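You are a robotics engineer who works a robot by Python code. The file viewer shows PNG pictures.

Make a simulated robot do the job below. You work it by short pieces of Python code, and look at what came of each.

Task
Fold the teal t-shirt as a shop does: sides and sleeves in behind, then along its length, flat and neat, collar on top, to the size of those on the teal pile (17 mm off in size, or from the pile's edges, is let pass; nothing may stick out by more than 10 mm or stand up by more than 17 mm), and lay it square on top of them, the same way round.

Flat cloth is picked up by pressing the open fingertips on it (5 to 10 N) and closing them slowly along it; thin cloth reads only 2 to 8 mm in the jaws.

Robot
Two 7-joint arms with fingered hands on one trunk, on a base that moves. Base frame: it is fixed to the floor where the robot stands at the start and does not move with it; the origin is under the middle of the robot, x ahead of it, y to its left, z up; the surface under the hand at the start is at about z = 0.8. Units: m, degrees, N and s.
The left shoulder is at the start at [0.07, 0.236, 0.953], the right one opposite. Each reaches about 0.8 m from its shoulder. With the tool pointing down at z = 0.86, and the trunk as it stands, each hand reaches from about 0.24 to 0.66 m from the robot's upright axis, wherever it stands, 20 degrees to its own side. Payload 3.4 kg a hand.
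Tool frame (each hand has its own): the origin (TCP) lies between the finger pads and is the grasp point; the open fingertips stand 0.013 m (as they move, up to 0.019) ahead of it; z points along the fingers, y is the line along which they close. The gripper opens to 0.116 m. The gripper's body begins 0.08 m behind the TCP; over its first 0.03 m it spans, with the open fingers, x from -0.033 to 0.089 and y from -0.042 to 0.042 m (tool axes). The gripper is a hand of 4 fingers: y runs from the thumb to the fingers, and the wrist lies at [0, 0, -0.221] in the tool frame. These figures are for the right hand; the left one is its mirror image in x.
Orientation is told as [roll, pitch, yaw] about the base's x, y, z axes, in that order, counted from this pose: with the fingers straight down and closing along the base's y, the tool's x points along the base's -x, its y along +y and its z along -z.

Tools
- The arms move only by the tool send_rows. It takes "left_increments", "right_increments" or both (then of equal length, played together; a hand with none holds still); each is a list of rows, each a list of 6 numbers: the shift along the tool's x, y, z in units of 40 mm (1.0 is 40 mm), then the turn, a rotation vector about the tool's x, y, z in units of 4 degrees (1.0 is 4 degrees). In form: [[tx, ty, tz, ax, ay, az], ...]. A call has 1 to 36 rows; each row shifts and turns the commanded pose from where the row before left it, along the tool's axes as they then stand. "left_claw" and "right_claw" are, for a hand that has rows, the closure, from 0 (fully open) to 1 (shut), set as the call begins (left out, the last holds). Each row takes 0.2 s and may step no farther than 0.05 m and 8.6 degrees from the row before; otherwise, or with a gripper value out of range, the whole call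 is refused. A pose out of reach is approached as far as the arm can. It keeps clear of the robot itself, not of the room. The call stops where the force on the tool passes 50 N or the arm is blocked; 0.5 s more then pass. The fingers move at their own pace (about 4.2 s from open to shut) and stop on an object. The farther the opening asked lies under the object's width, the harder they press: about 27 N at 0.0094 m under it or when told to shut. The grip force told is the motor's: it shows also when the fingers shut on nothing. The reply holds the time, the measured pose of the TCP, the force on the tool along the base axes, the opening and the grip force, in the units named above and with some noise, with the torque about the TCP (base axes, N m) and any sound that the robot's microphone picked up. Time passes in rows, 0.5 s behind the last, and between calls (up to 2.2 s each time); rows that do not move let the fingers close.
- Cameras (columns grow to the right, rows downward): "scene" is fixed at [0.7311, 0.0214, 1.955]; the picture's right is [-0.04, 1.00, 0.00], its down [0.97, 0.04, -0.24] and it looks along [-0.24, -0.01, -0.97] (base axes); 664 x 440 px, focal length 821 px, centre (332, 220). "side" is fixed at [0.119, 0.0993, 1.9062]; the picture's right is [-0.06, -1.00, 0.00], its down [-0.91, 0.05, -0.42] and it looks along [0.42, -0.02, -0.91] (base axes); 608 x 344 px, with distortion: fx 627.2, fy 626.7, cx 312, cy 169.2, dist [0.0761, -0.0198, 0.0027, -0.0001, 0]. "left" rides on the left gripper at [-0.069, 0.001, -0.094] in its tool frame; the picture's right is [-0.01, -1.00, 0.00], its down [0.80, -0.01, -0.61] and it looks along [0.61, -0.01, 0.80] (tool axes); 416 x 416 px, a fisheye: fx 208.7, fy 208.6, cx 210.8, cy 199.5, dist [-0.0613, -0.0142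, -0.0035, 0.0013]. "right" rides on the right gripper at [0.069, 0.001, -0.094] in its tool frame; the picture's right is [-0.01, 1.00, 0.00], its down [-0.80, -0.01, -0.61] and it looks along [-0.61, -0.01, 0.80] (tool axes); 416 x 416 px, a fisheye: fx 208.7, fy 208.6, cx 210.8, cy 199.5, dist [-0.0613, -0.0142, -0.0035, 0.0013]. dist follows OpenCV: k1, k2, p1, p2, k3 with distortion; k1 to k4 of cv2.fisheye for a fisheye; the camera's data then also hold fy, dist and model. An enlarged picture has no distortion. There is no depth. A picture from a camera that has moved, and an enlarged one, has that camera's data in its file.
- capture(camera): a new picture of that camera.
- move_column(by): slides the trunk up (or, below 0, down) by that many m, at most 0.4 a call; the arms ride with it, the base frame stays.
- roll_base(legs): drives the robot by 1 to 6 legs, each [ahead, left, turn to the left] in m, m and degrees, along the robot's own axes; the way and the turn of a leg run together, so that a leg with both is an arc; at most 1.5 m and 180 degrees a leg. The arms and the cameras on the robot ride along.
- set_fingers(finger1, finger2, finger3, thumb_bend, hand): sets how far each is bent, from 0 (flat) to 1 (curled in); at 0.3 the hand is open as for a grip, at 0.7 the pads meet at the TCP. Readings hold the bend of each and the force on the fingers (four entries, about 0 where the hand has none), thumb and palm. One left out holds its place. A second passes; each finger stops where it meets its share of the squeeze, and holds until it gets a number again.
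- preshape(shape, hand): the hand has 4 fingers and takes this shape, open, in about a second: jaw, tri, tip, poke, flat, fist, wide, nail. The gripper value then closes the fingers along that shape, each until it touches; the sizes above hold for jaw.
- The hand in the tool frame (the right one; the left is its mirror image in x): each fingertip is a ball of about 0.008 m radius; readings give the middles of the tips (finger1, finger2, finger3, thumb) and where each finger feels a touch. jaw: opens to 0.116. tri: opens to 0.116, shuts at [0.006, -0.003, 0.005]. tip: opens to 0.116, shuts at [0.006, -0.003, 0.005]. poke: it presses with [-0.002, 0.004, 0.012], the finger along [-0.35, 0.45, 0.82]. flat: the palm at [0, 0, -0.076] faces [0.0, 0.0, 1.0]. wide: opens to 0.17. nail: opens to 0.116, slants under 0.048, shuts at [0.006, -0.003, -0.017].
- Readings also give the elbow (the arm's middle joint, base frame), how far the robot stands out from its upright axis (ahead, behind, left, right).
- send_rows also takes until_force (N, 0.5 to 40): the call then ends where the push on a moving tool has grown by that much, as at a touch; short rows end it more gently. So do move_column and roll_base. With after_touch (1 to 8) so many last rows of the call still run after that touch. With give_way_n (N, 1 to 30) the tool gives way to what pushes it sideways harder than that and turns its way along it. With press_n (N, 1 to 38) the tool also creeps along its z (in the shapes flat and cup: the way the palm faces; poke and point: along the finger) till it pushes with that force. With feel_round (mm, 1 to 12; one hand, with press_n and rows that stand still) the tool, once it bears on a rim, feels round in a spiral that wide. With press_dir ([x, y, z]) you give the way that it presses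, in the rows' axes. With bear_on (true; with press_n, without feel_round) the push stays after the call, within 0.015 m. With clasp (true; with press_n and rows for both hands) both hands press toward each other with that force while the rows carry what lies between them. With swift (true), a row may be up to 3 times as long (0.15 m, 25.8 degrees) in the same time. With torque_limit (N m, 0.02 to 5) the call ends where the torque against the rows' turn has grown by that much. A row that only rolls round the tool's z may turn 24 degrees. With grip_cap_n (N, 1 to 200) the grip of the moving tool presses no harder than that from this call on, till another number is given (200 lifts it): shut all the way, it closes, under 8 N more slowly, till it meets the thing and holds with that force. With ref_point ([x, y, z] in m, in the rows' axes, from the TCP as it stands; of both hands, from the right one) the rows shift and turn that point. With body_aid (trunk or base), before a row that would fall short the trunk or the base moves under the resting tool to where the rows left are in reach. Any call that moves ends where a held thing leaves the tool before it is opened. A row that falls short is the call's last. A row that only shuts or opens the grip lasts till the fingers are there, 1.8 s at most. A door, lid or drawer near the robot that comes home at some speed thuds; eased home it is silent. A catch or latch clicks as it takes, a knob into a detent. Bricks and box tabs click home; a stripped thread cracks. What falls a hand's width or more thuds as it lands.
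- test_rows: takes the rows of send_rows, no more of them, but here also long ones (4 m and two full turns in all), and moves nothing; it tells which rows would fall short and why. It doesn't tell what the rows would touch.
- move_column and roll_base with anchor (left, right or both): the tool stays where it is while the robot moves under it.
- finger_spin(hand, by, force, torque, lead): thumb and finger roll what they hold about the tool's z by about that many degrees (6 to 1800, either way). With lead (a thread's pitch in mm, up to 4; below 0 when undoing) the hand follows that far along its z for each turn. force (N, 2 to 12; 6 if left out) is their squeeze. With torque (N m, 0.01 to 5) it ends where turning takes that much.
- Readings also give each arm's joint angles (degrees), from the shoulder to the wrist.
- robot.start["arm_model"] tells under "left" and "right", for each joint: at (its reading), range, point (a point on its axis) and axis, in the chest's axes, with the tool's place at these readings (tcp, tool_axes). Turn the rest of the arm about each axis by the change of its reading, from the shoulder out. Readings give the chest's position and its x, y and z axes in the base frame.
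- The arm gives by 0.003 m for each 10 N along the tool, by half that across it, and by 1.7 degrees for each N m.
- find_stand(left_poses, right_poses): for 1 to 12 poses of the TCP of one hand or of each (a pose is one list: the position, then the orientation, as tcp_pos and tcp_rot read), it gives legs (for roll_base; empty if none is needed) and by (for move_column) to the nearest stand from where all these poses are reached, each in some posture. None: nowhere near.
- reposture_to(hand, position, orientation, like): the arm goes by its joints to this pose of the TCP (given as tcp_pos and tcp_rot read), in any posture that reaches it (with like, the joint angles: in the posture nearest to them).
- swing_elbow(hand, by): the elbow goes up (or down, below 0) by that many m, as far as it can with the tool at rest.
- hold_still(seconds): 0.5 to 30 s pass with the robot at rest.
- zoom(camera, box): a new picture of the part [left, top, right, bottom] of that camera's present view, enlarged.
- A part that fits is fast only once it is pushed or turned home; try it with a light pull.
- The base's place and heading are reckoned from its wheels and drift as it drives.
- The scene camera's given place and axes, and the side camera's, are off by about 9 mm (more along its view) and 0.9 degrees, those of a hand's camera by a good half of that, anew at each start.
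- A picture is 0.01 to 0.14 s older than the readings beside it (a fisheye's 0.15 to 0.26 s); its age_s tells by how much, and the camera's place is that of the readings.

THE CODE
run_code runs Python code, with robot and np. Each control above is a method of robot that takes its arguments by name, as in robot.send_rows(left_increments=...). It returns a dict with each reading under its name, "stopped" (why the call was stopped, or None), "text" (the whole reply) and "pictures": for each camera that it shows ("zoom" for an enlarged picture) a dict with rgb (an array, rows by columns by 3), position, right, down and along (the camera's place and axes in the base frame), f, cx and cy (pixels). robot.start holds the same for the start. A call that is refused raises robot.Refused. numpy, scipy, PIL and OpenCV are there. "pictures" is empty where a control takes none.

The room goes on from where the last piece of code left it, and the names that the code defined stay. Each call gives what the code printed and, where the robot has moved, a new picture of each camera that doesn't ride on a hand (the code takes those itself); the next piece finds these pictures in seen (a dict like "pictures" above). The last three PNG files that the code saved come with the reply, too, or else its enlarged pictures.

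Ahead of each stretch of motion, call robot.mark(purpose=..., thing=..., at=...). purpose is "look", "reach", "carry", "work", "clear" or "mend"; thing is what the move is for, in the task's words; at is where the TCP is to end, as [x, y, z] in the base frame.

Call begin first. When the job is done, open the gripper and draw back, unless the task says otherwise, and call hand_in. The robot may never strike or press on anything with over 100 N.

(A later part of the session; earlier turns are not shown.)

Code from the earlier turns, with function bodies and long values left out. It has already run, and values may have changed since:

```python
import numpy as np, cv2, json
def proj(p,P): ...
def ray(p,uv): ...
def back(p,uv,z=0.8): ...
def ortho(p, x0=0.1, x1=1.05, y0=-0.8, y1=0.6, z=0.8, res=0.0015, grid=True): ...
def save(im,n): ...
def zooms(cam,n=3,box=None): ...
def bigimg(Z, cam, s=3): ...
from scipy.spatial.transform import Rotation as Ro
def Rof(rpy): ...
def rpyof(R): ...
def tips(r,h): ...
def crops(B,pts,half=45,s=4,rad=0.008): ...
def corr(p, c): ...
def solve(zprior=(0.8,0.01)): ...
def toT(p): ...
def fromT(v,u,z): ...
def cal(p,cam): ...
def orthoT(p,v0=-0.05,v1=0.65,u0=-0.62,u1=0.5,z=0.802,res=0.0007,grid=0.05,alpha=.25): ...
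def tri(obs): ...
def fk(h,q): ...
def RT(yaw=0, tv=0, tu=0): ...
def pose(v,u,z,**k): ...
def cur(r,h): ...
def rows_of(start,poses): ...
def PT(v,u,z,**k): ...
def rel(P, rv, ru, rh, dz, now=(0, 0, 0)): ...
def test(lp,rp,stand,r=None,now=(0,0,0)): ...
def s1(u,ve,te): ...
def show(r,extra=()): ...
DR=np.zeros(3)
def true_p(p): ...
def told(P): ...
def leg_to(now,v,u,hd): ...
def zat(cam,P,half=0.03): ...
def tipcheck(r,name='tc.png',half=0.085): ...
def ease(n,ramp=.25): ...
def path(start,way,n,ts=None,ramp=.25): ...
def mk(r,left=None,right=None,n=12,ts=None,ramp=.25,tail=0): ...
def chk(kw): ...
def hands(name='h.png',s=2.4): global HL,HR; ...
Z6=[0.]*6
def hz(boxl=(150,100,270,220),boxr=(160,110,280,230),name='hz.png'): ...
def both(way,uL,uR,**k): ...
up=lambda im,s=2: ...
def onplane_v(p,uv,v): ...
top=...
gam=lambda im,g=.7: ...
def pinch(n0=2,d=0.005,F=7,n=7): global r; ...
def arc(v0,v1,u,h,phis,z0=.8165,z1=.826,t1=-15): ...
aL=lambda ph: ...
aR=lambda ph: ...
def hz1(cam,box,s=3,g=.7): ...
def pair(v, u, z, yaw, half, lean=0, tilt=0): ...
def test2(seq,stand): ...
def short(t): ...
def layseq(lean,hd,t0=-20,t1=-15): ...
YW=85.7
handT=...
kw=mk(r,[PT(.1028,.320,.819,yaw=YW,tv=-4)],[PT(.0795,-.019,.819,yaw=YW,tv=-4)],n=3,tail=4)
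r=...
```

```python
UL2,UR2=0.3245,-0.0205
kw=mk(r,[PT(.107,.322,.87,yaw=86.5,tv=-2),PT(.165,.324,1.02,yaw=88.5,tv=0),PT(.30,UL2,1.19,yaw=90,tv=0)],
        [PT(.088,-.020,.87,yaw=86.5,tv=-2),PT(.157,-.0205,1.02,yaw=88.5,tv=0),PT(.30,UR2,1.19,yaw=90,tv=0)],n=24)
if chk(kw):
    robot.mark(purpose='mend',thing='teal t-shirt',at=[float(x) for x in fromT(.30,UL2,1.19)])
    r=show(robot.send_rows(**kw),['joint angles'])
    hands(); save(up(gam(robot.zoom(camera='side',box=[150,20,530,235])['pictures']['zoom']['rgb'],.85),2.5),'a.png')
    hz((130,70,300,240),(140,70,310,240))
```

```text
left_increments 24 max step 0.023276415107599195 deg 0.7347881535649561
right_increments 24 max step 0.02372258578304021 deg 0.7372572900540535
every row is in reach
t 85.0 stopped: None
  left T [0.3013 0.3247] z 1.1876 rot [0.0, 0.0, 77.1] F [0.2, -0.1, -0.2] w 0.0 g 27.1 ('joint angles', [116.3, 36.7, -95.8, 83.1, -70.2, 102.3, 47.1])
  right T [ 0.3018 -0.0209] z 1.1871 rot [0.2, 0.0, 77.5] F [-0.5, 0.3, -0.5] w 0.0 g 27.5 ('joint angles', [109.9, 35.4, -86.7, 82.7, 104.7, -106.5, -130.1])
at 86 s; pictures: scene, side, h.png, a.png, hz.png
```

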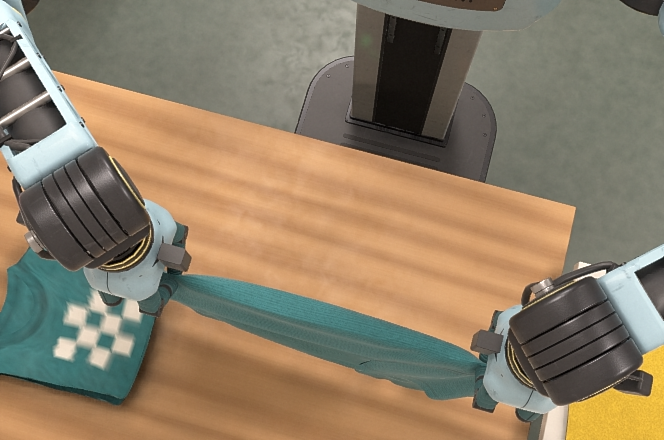

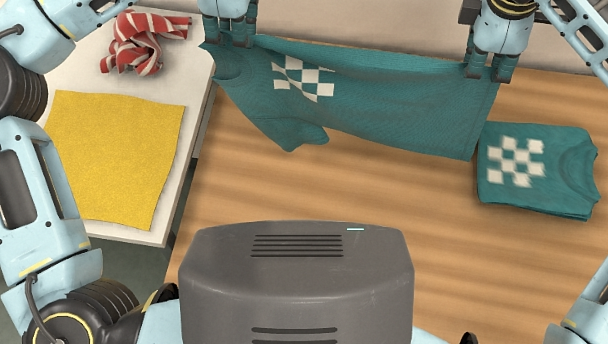

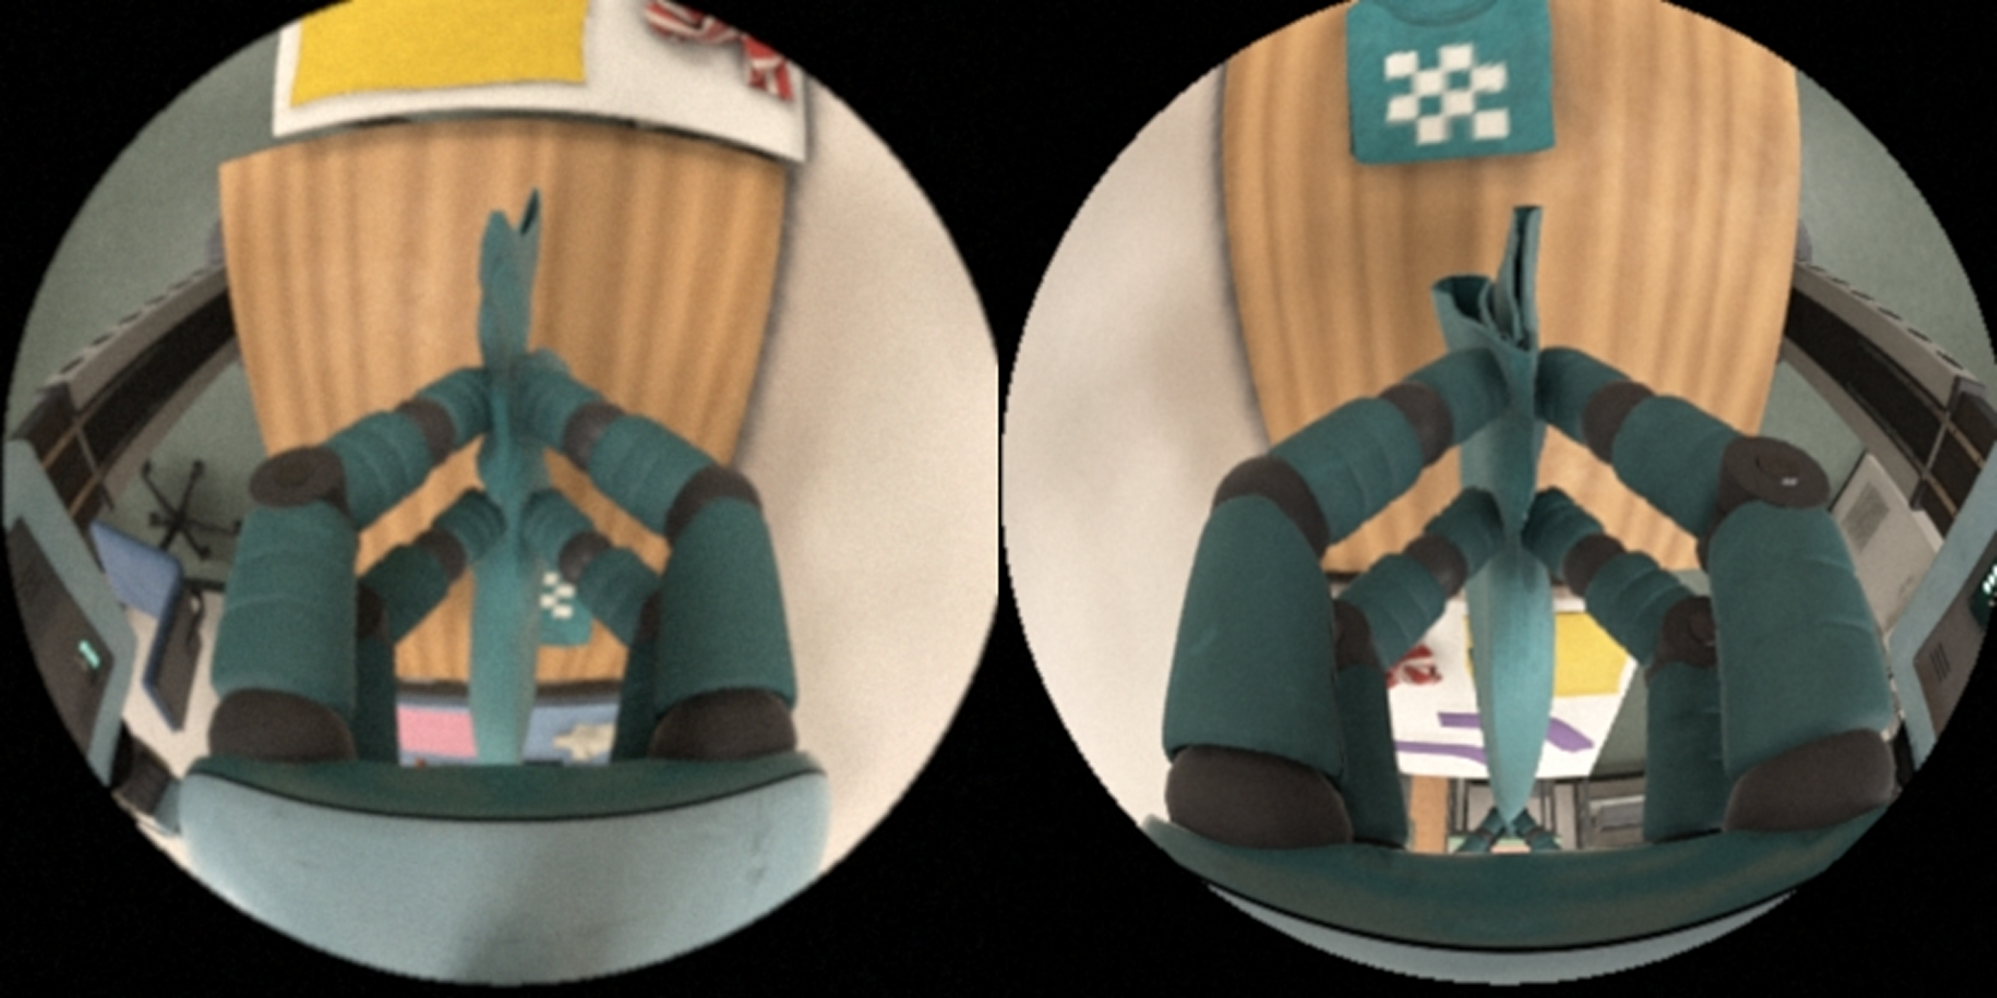

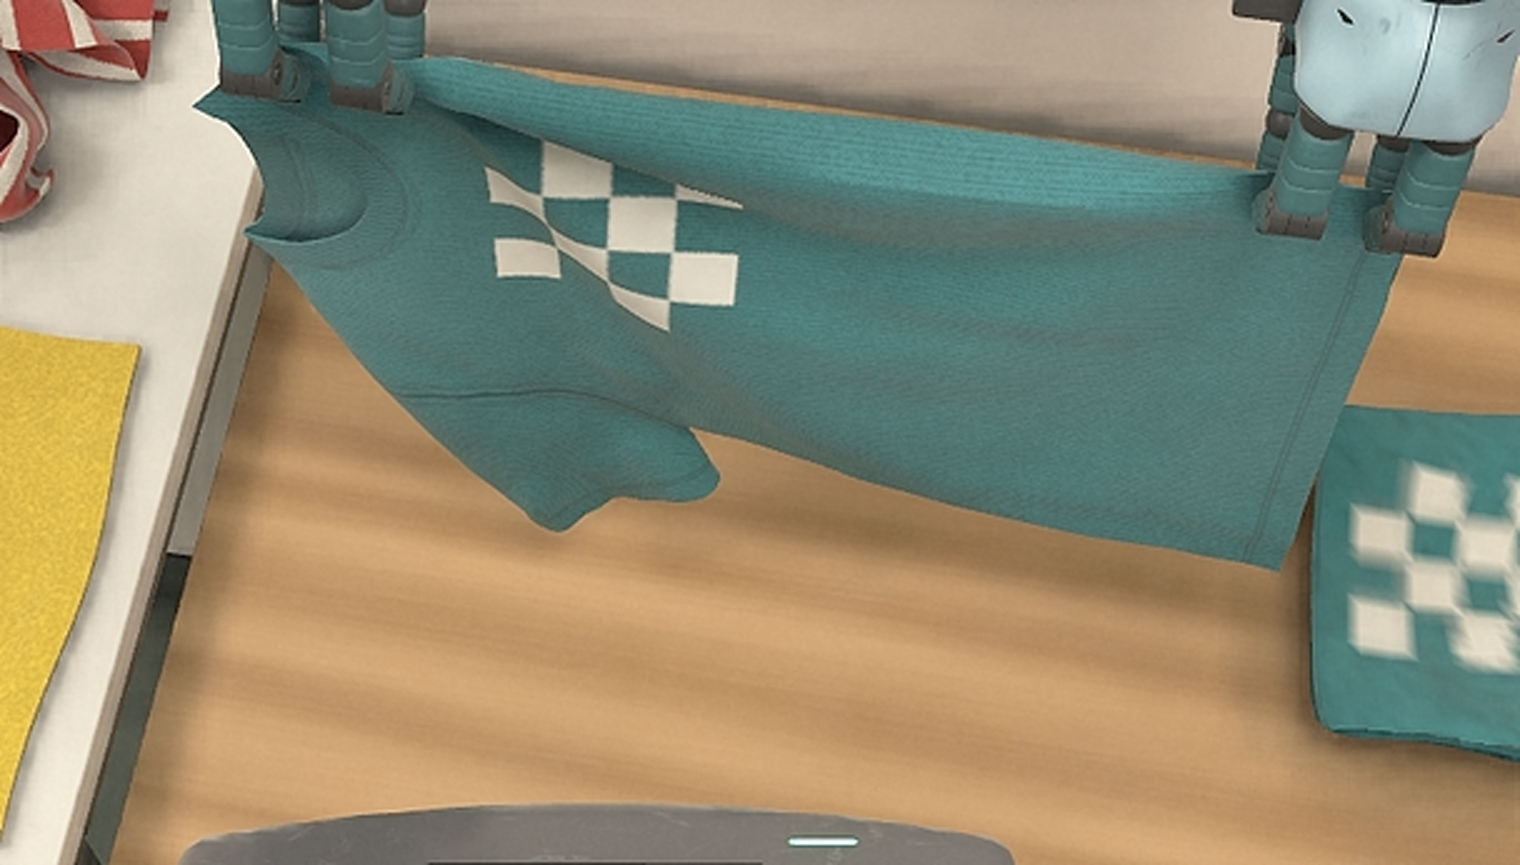

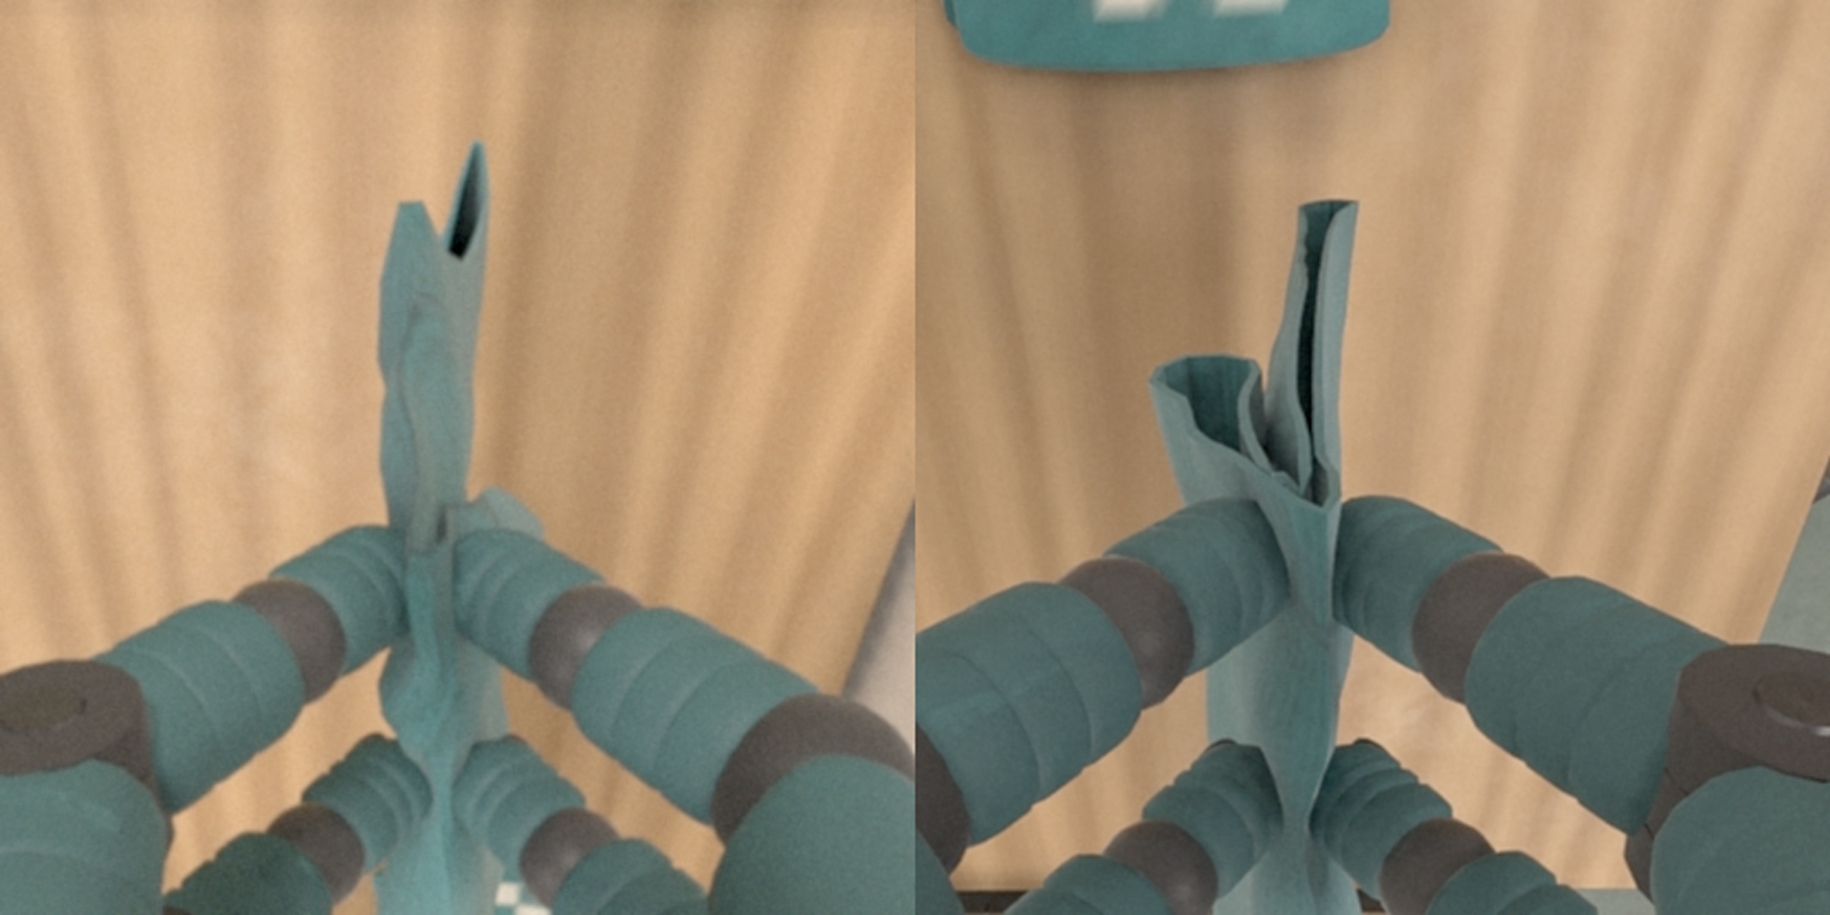

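```python
zs=cal(robot.zoom(camera='side',box=[150,20,530,235])['pictures']['zoom'],'side'); print(zs['rgb'].shape)
zl=cal(robot.zoom(camera='left',box=[130,70,300,240])['pictures']['zoom'],'left'); zr=cal(robot.zoom(camera='right',box=[140,70,310,240])['pictures']['zoom'],'right')
def T3(P): return np.round(np.r_[toT(P),P[2]],4)
print('hem bottom',T3(tri([(zs,(1281/2.5,569/2.5)),(zr,((1345-915)/2.2,201/2.2))])))
print('collar low',T3(tri([(zs,(245/2.5,231/2.5)),(zl,(479/2.2,142/2.2))])))
print('collar up',T3(tri([(zs,(195/2.5,104/2.5)),(zl,(410/2.2,203/2.2))])))
for v in(.29,.30,.31): print(v,np.round(onplane_v(zs,np.array([(558,531),(718,485),(690,428),(405,396),(497,277),(669,331),(736,305)])/2.5,v),3).tolist())
a=robot.zoom(camera='scene',box=[150,250,550,440])['pictures']['zoom']; save(up(gam(a['rgb'],.7),2.5),'a.png')
a=robot.zoom(camera='side',box=[240,100,350,165])['pictures']['zoom']; save(up(gam(a['rgb'],.7),2),'b.png')
```

```text
(346, 608, 3)
hem bottom [ 0.2861 -0.0545  0.9419]
collar low [0.3137 0.3851 1.05  ]
collar up [0.2996 0.3839 1.1542]
0.29 [[0.29, 0.26, 0.868], [0.29, 0.186, 0.936], [0.29, 0.199, 0.983], [0.29, 0.321, 0.976], [0.29, 0.275, 1.08], [0.29, 0.208, 1.058], [0.29, 0.182, 1.084]]
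0.3 [[0.3, 0.262, 0.848], [0.3, 0.188, 0.917], [0.3, 0.2, 0.965], [0.3, 0.325, 0.957], [0.3, 0.278, 1.064], [0.3, 0.209, 1.042], [0.3, 0.183, 1.068]]
0.31 [[0.31, 0.265, 0.827], [0.31, 0.189, 0.898], [0.31, 0.202, 0.947], [0.31, 0.329, 0.939], [0.31, 0.281, 1.048], [0.31, 0.211, 1.025], [0.31, 0.184, 1.052]]
at 86 s; pictures: a.png, b.png
```

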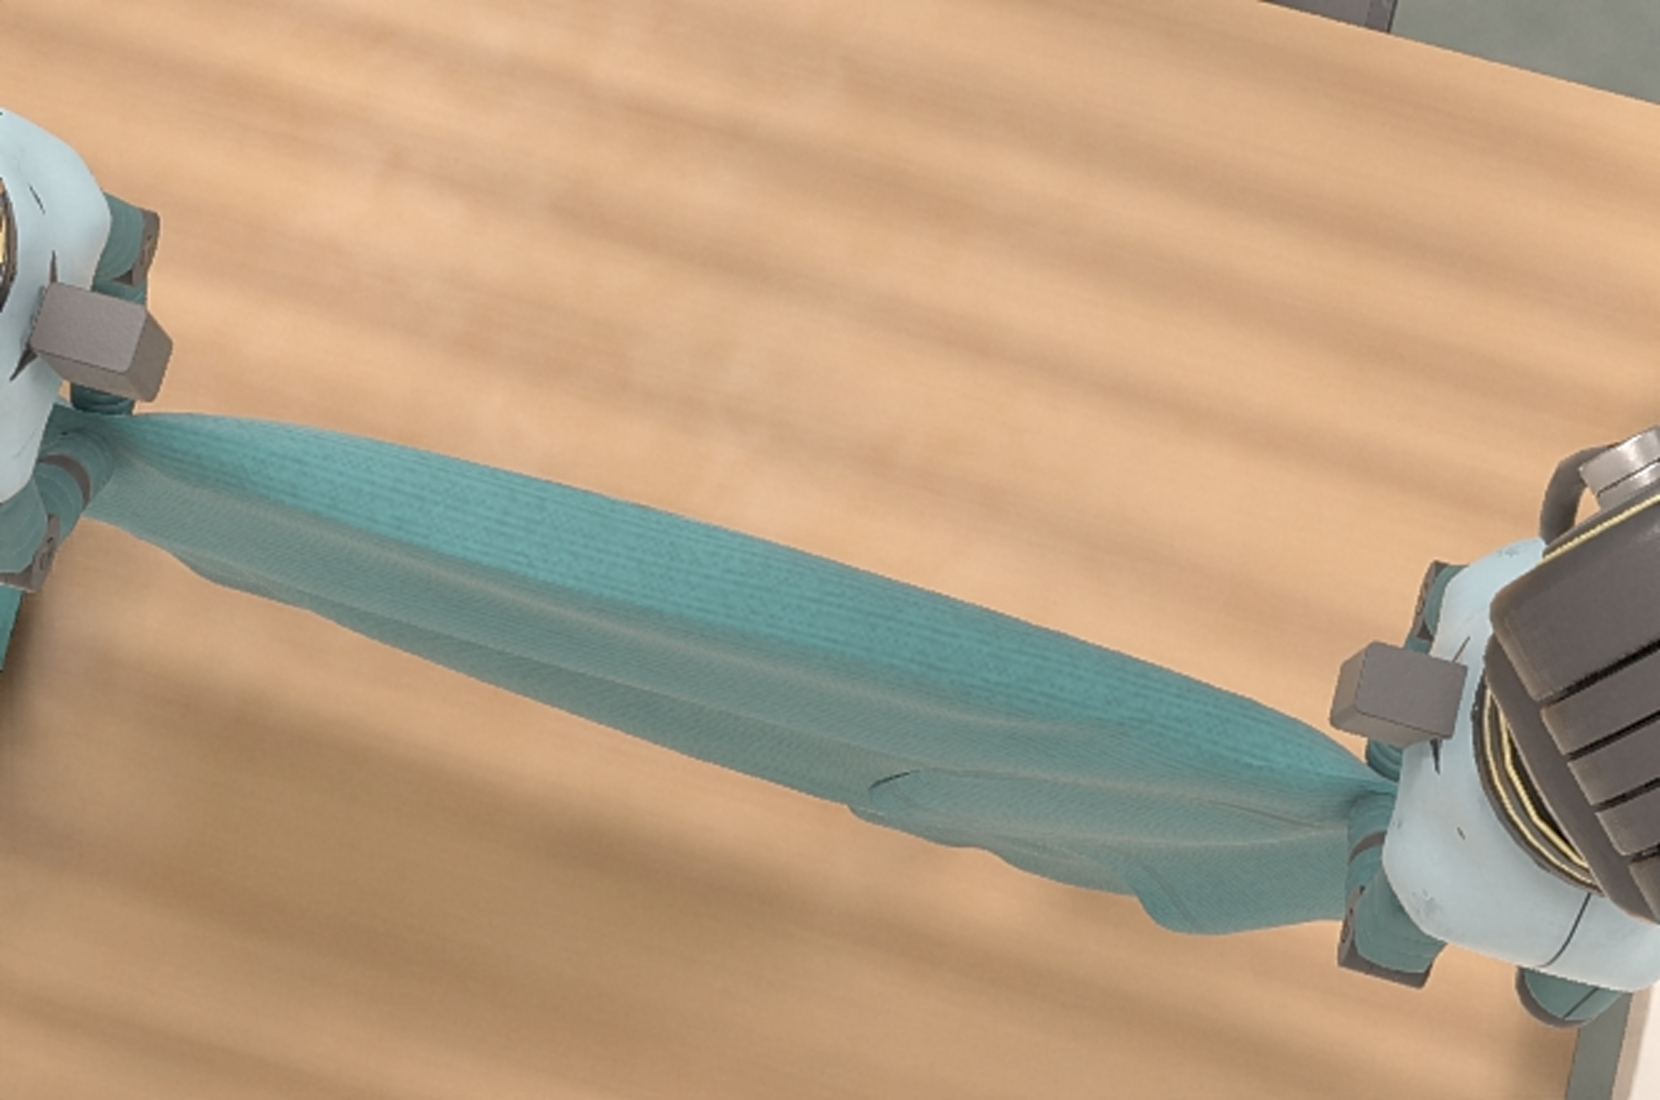

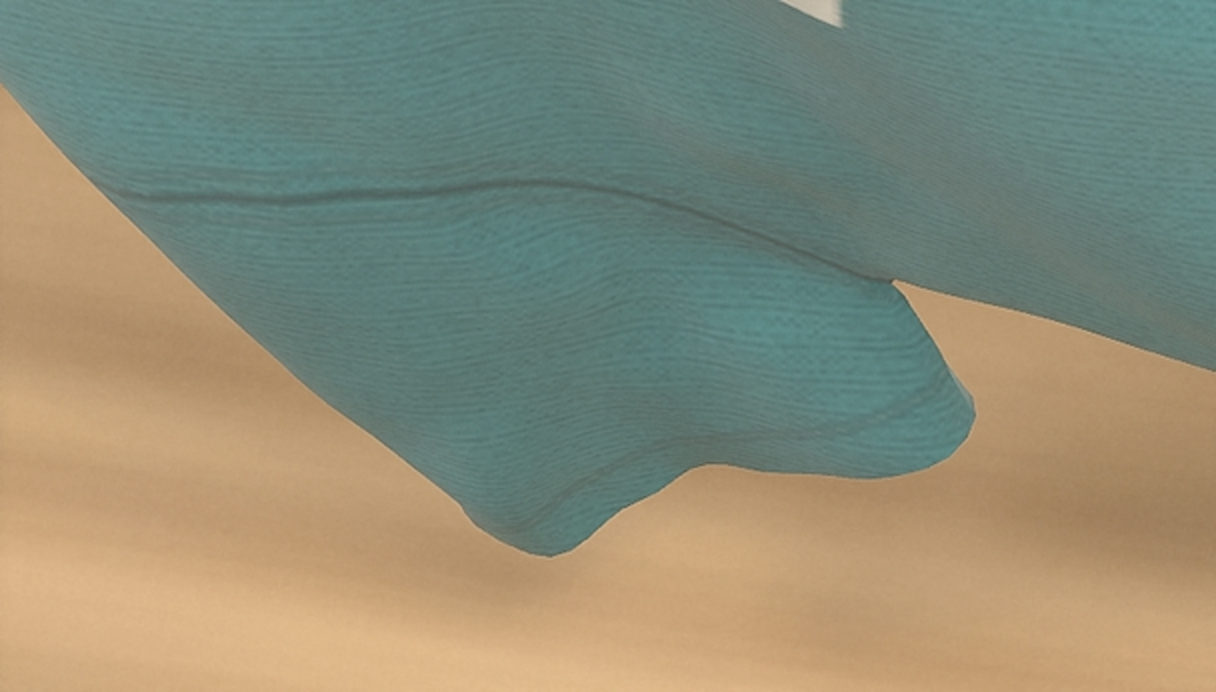

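```python
UL2,UR2=0.3265,-0.0225
lw,rw=both([(.290,1.160,0),(.258,1.133,0),(.190,1.063,0),(.157,1.040,0),(.127,1.014,0),(.098,.984,0)],UL2,UR2)
kw=mk(r,lw,rw,n=22,ramp=.2)
if chk(kw):
    robot.mark(purpose='work',thing='teal t-shirt',at=[float(x) for x in lw[-1][0]])
    r=show(robot.send_rows(**kw),['joint angles'])
    hands(); hz((130,60,330,260),(110,60,310,260)); top(z=0.803)
```

```text
left_increments 22 max step 0.016565073323613243 deg 0.02884517855460015
right_increments 22 max step 0.016492325274044962 deg 0.14946850642750448
every row is in reach
t 91.0 stopped: None
  left T [0.0975 0.3258] z 0.9843 rot [0.0, 0.0, 77.1] F [0.3, -0.3, 0.1] w 0.0 g 26.9 ('joint angles', [104.6, 63.1, -110.8, 143.2, -92.4, 80.1, 78.8])
  right T [ 0.0974 -0.0217] z 0.9837 rot [0.1, 0.0, 76.9] F [0.4, 0.4, -0.2] w 0.0 g 26.9 ('joint angles', [94.7, 61.1, -101.1, 142.6, 85.9, -84.0, -98.0])
at 92 s; pictures: scene, side, h.png, hz.png, top.png
```

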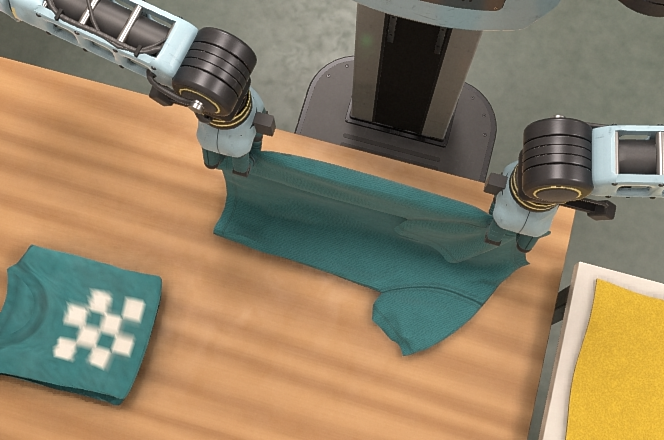

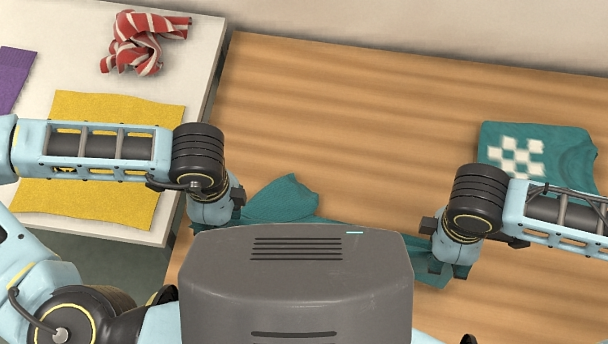

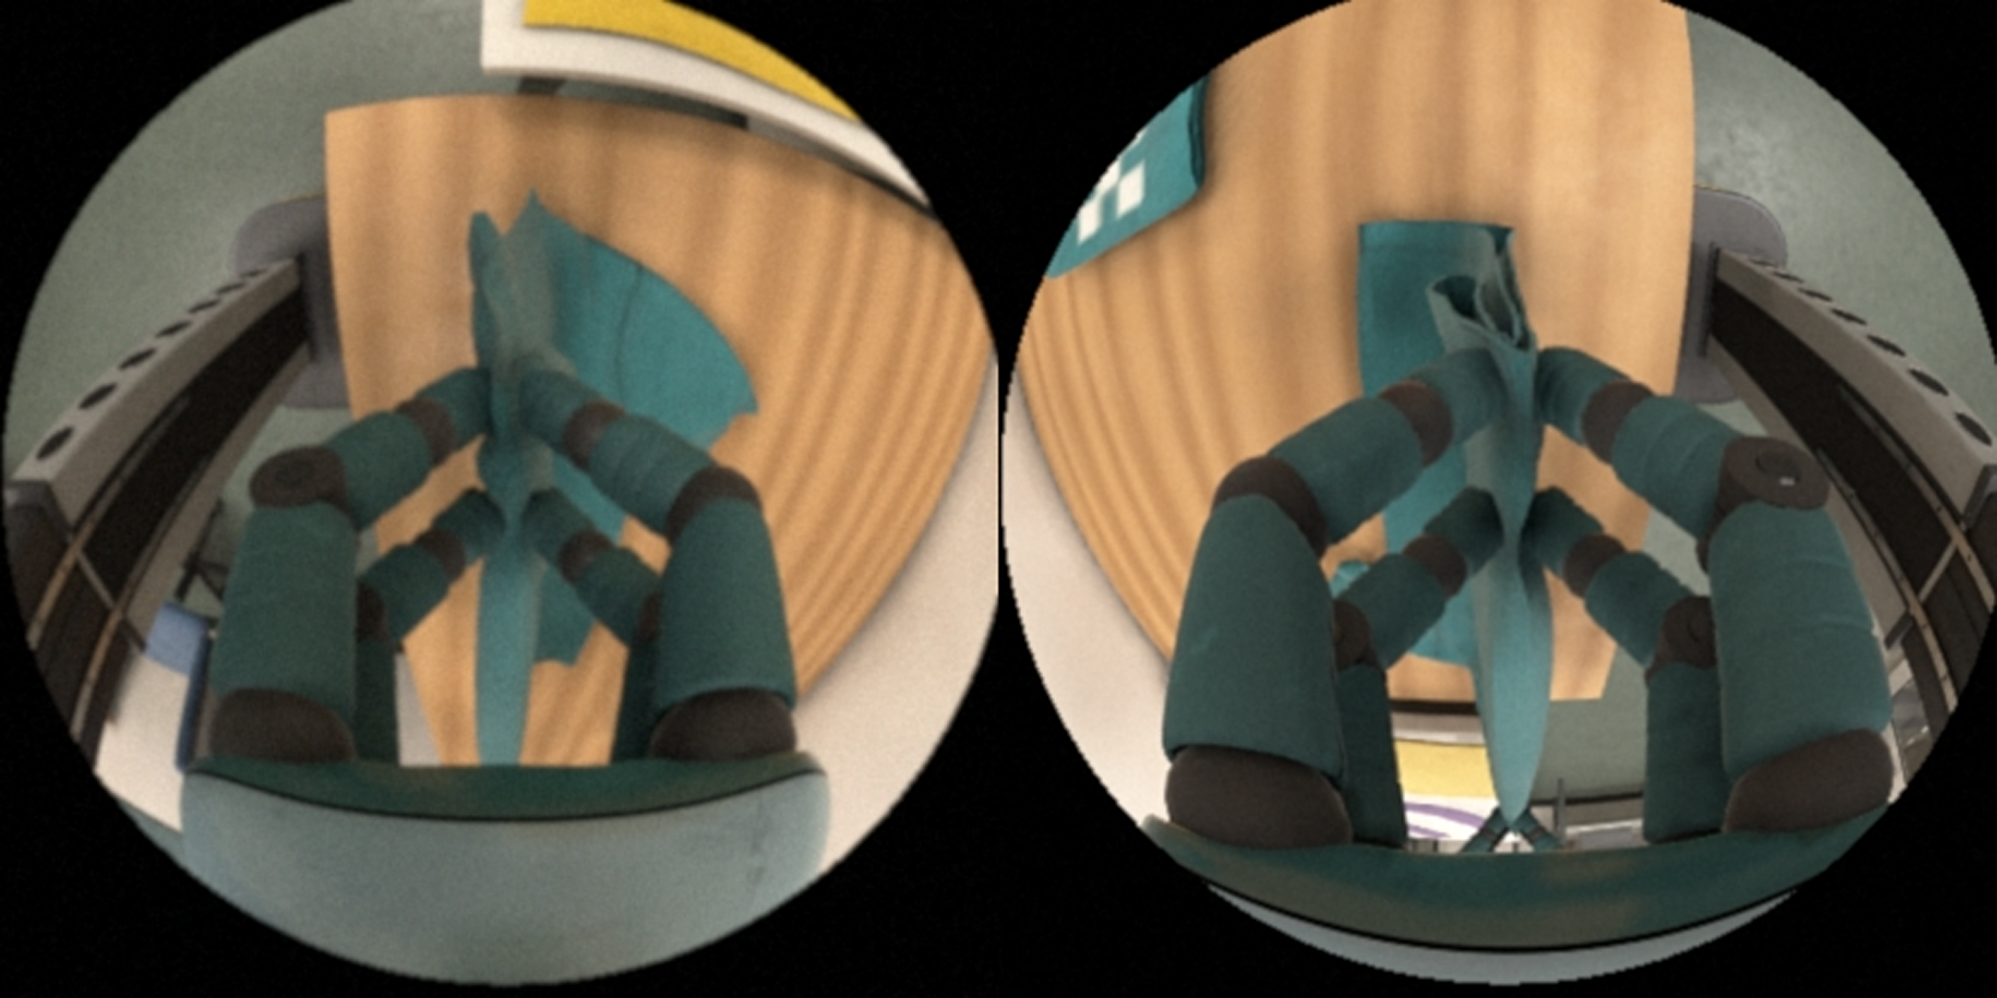

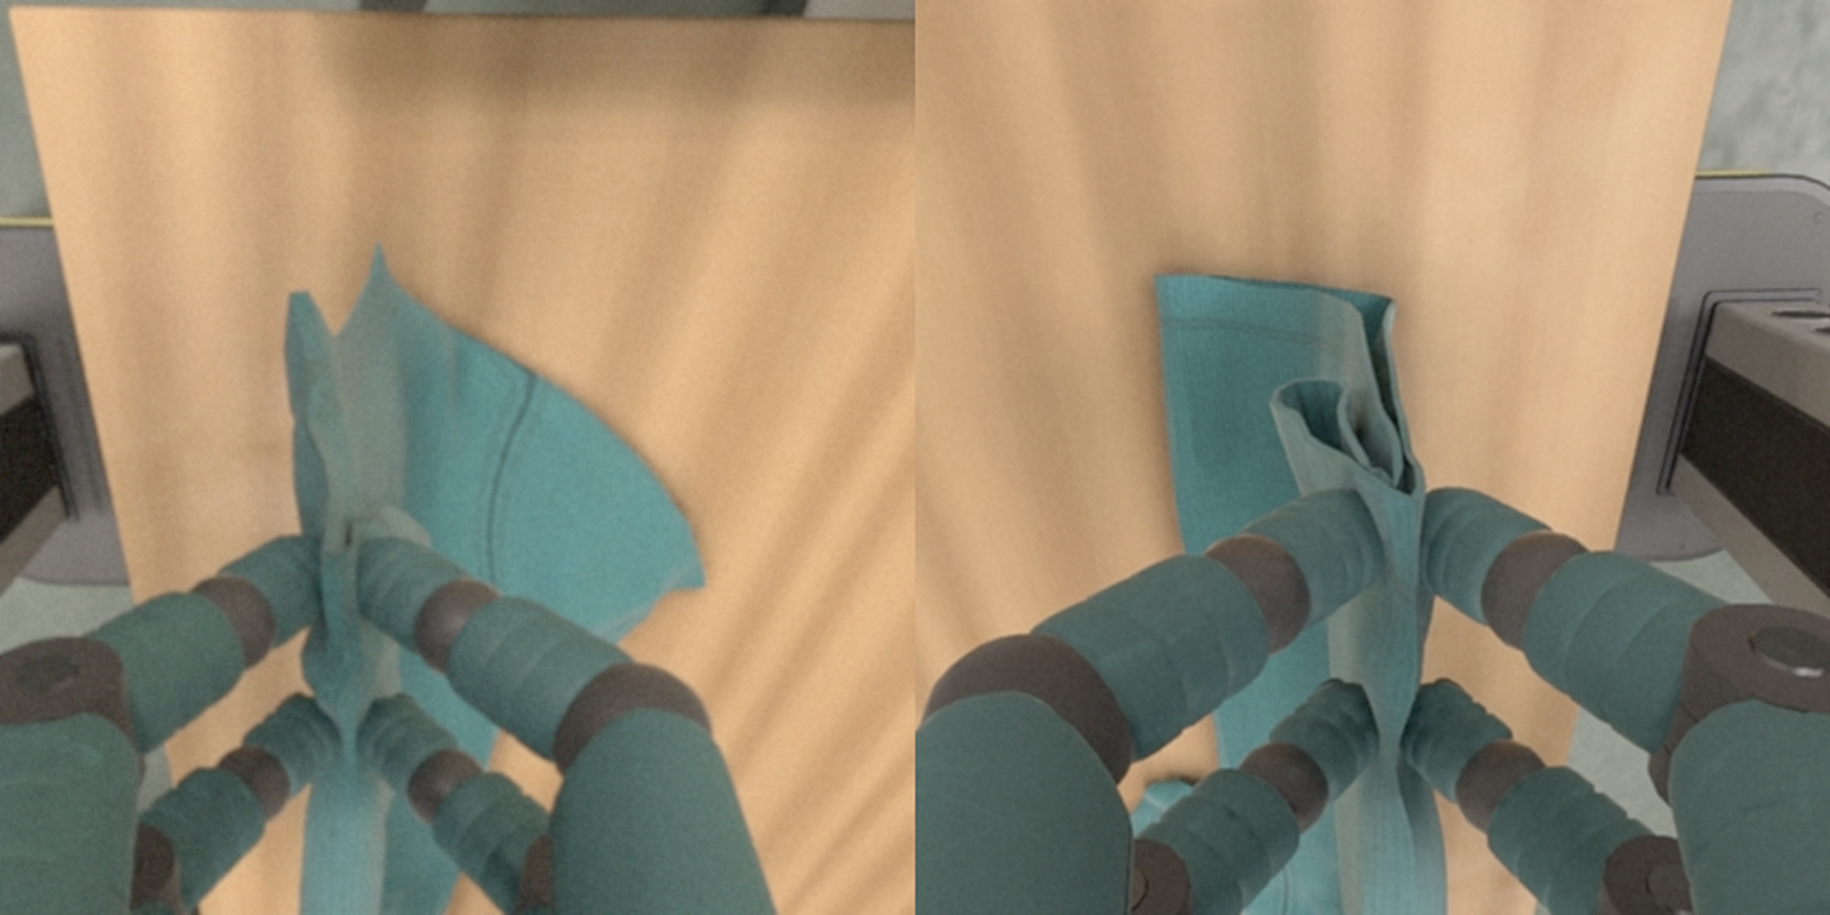

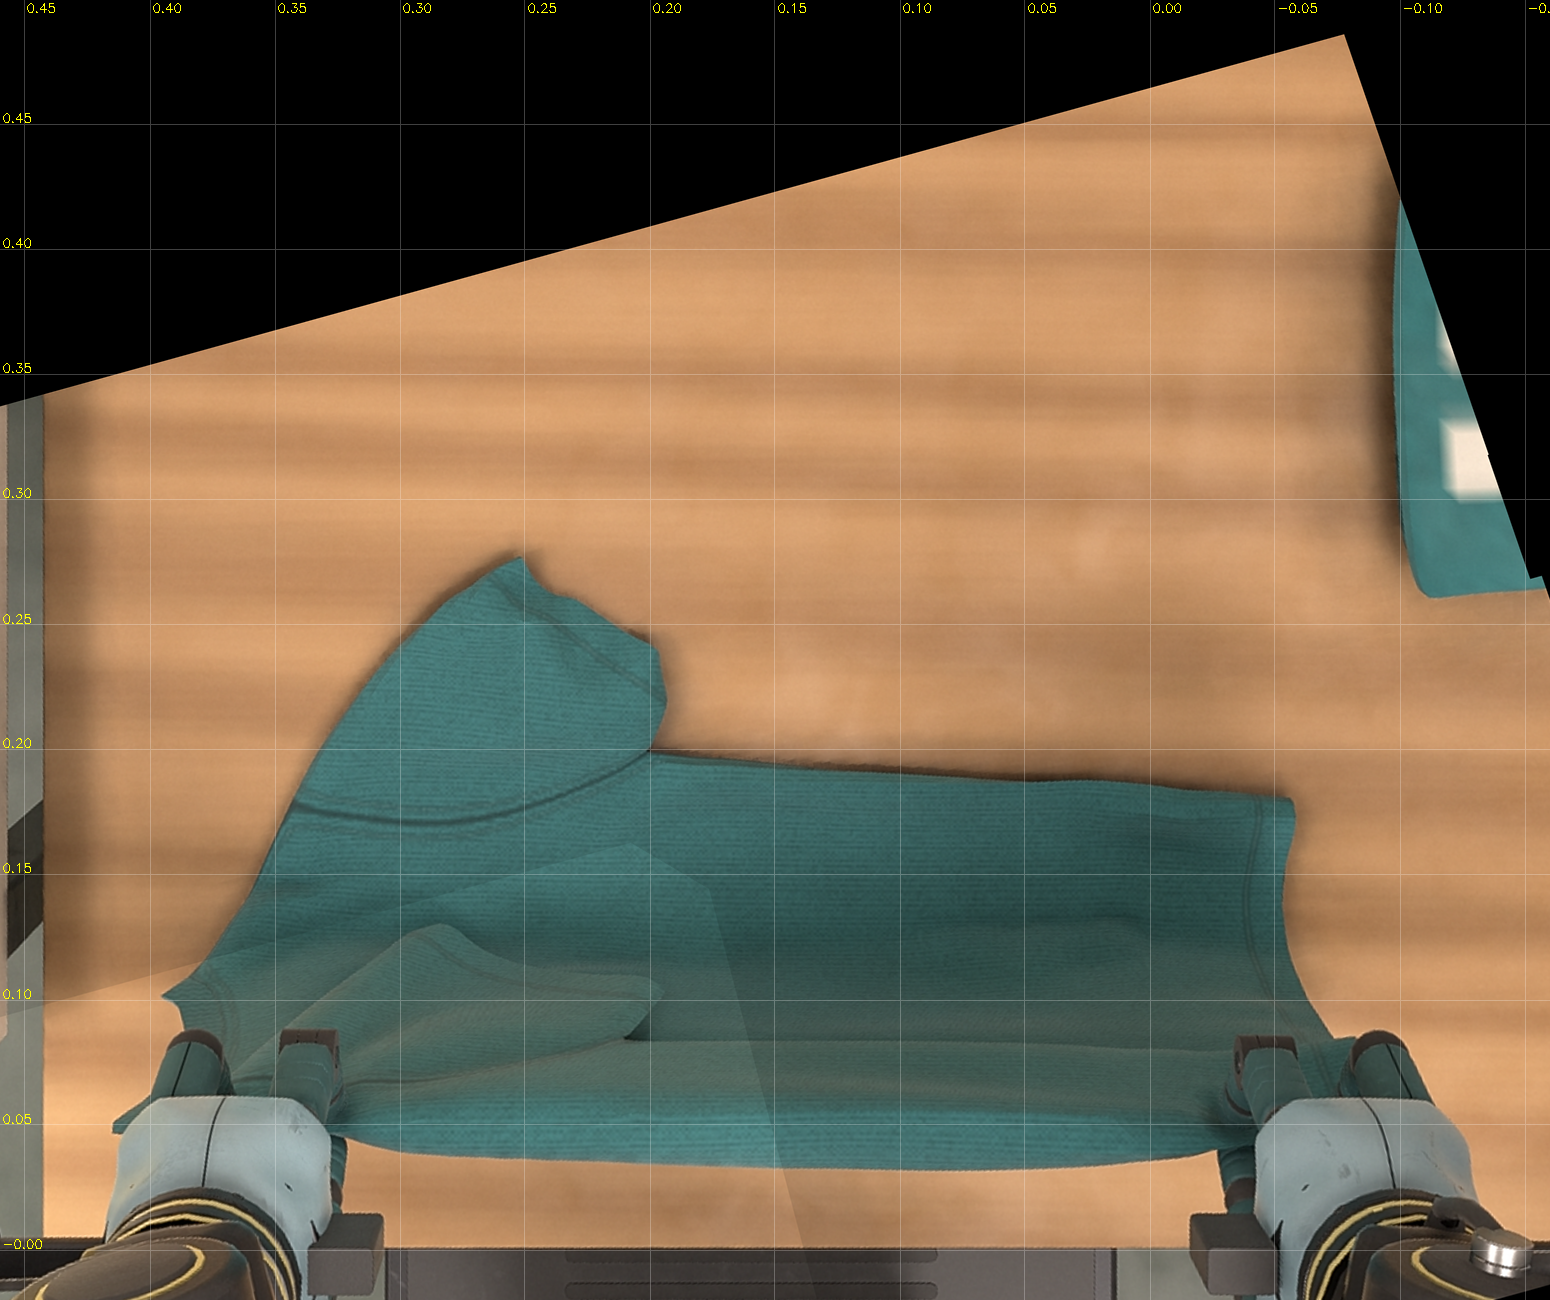

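```python
def sk(way,yaw=86.8,dv=.0195):
    return [PT(v,UL2,z,yaw=yaw,tv=t) for v,z,t in way],[PT(v-dv,UR2+.0005,z,yaw=yaw,tv=t) for v,z,t in way]
lw,rw=sk([(.130,.980,0),(.165,.946,2),(.215,.893,8)])
kw=mk(r,lw,rw,n=14,ts=[0,.2,.53,1])
if chk(kw):
    robot.mark(purpose='work',thing='teal t-shirt',at=[float(x) for x in fromT(.295,UL2,.826)])
    r=show(robot.send_rows(**kw))
    def handT2(cam,c,hv=.11,hu=.06,z=0.805,res=.00022,box=(40,40,380,300)):
        p=dict(cal(robot.zoom(camera=cam,box=list(box))['pictures']['zoom'],cam))
        Rz=Ro.from_euler('z',DR[2]).as_matrix(); p['position']=true_p(p['position'])
        for k in('right','down','along'): p[k]=Rz@p[k]
        p['rgb']=gam(p['rgb']); im=orthoT(p,z=z,res=res,grid=.02,v0=c[0]-hv,v1=c[0]+hv,u0=c[1]-hu,u1=c[1]+hu)
        return im[:int(2*hv/res)-1,:int(2*hu/res)-1]
    save(np.hstack([handT2('left',(.19,.33),hu=.08),handT2('right',(.19,-.02),hu=.08)]),'a.png')
    hz((50,60,290,300),(130,60,370,300)); top(z=0.805)
```

```text
left_increments 14 max step 0.014344848883977166 deg 1.2588731302803233
right_increments 14 max step 0.015272101506079704 deg 1.2556048462652192
every row is in reach
t 94.9 stopped: None
  left T [0.2146 0.3275] z 0.8929 rot [7.9, 0.4, 74.0] F [0.2, -0.5, 0.2] w 0.0 g 27.4
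  right T [ 0.1962 -0.0218] z 0.8935 rot [7.8, 0.5, 74.3] F [-0.1, 0.3, 0.0] w 0.0 g 26.7
at 95 s; pictures: scene, side, a.png, hz.png, top.png
```

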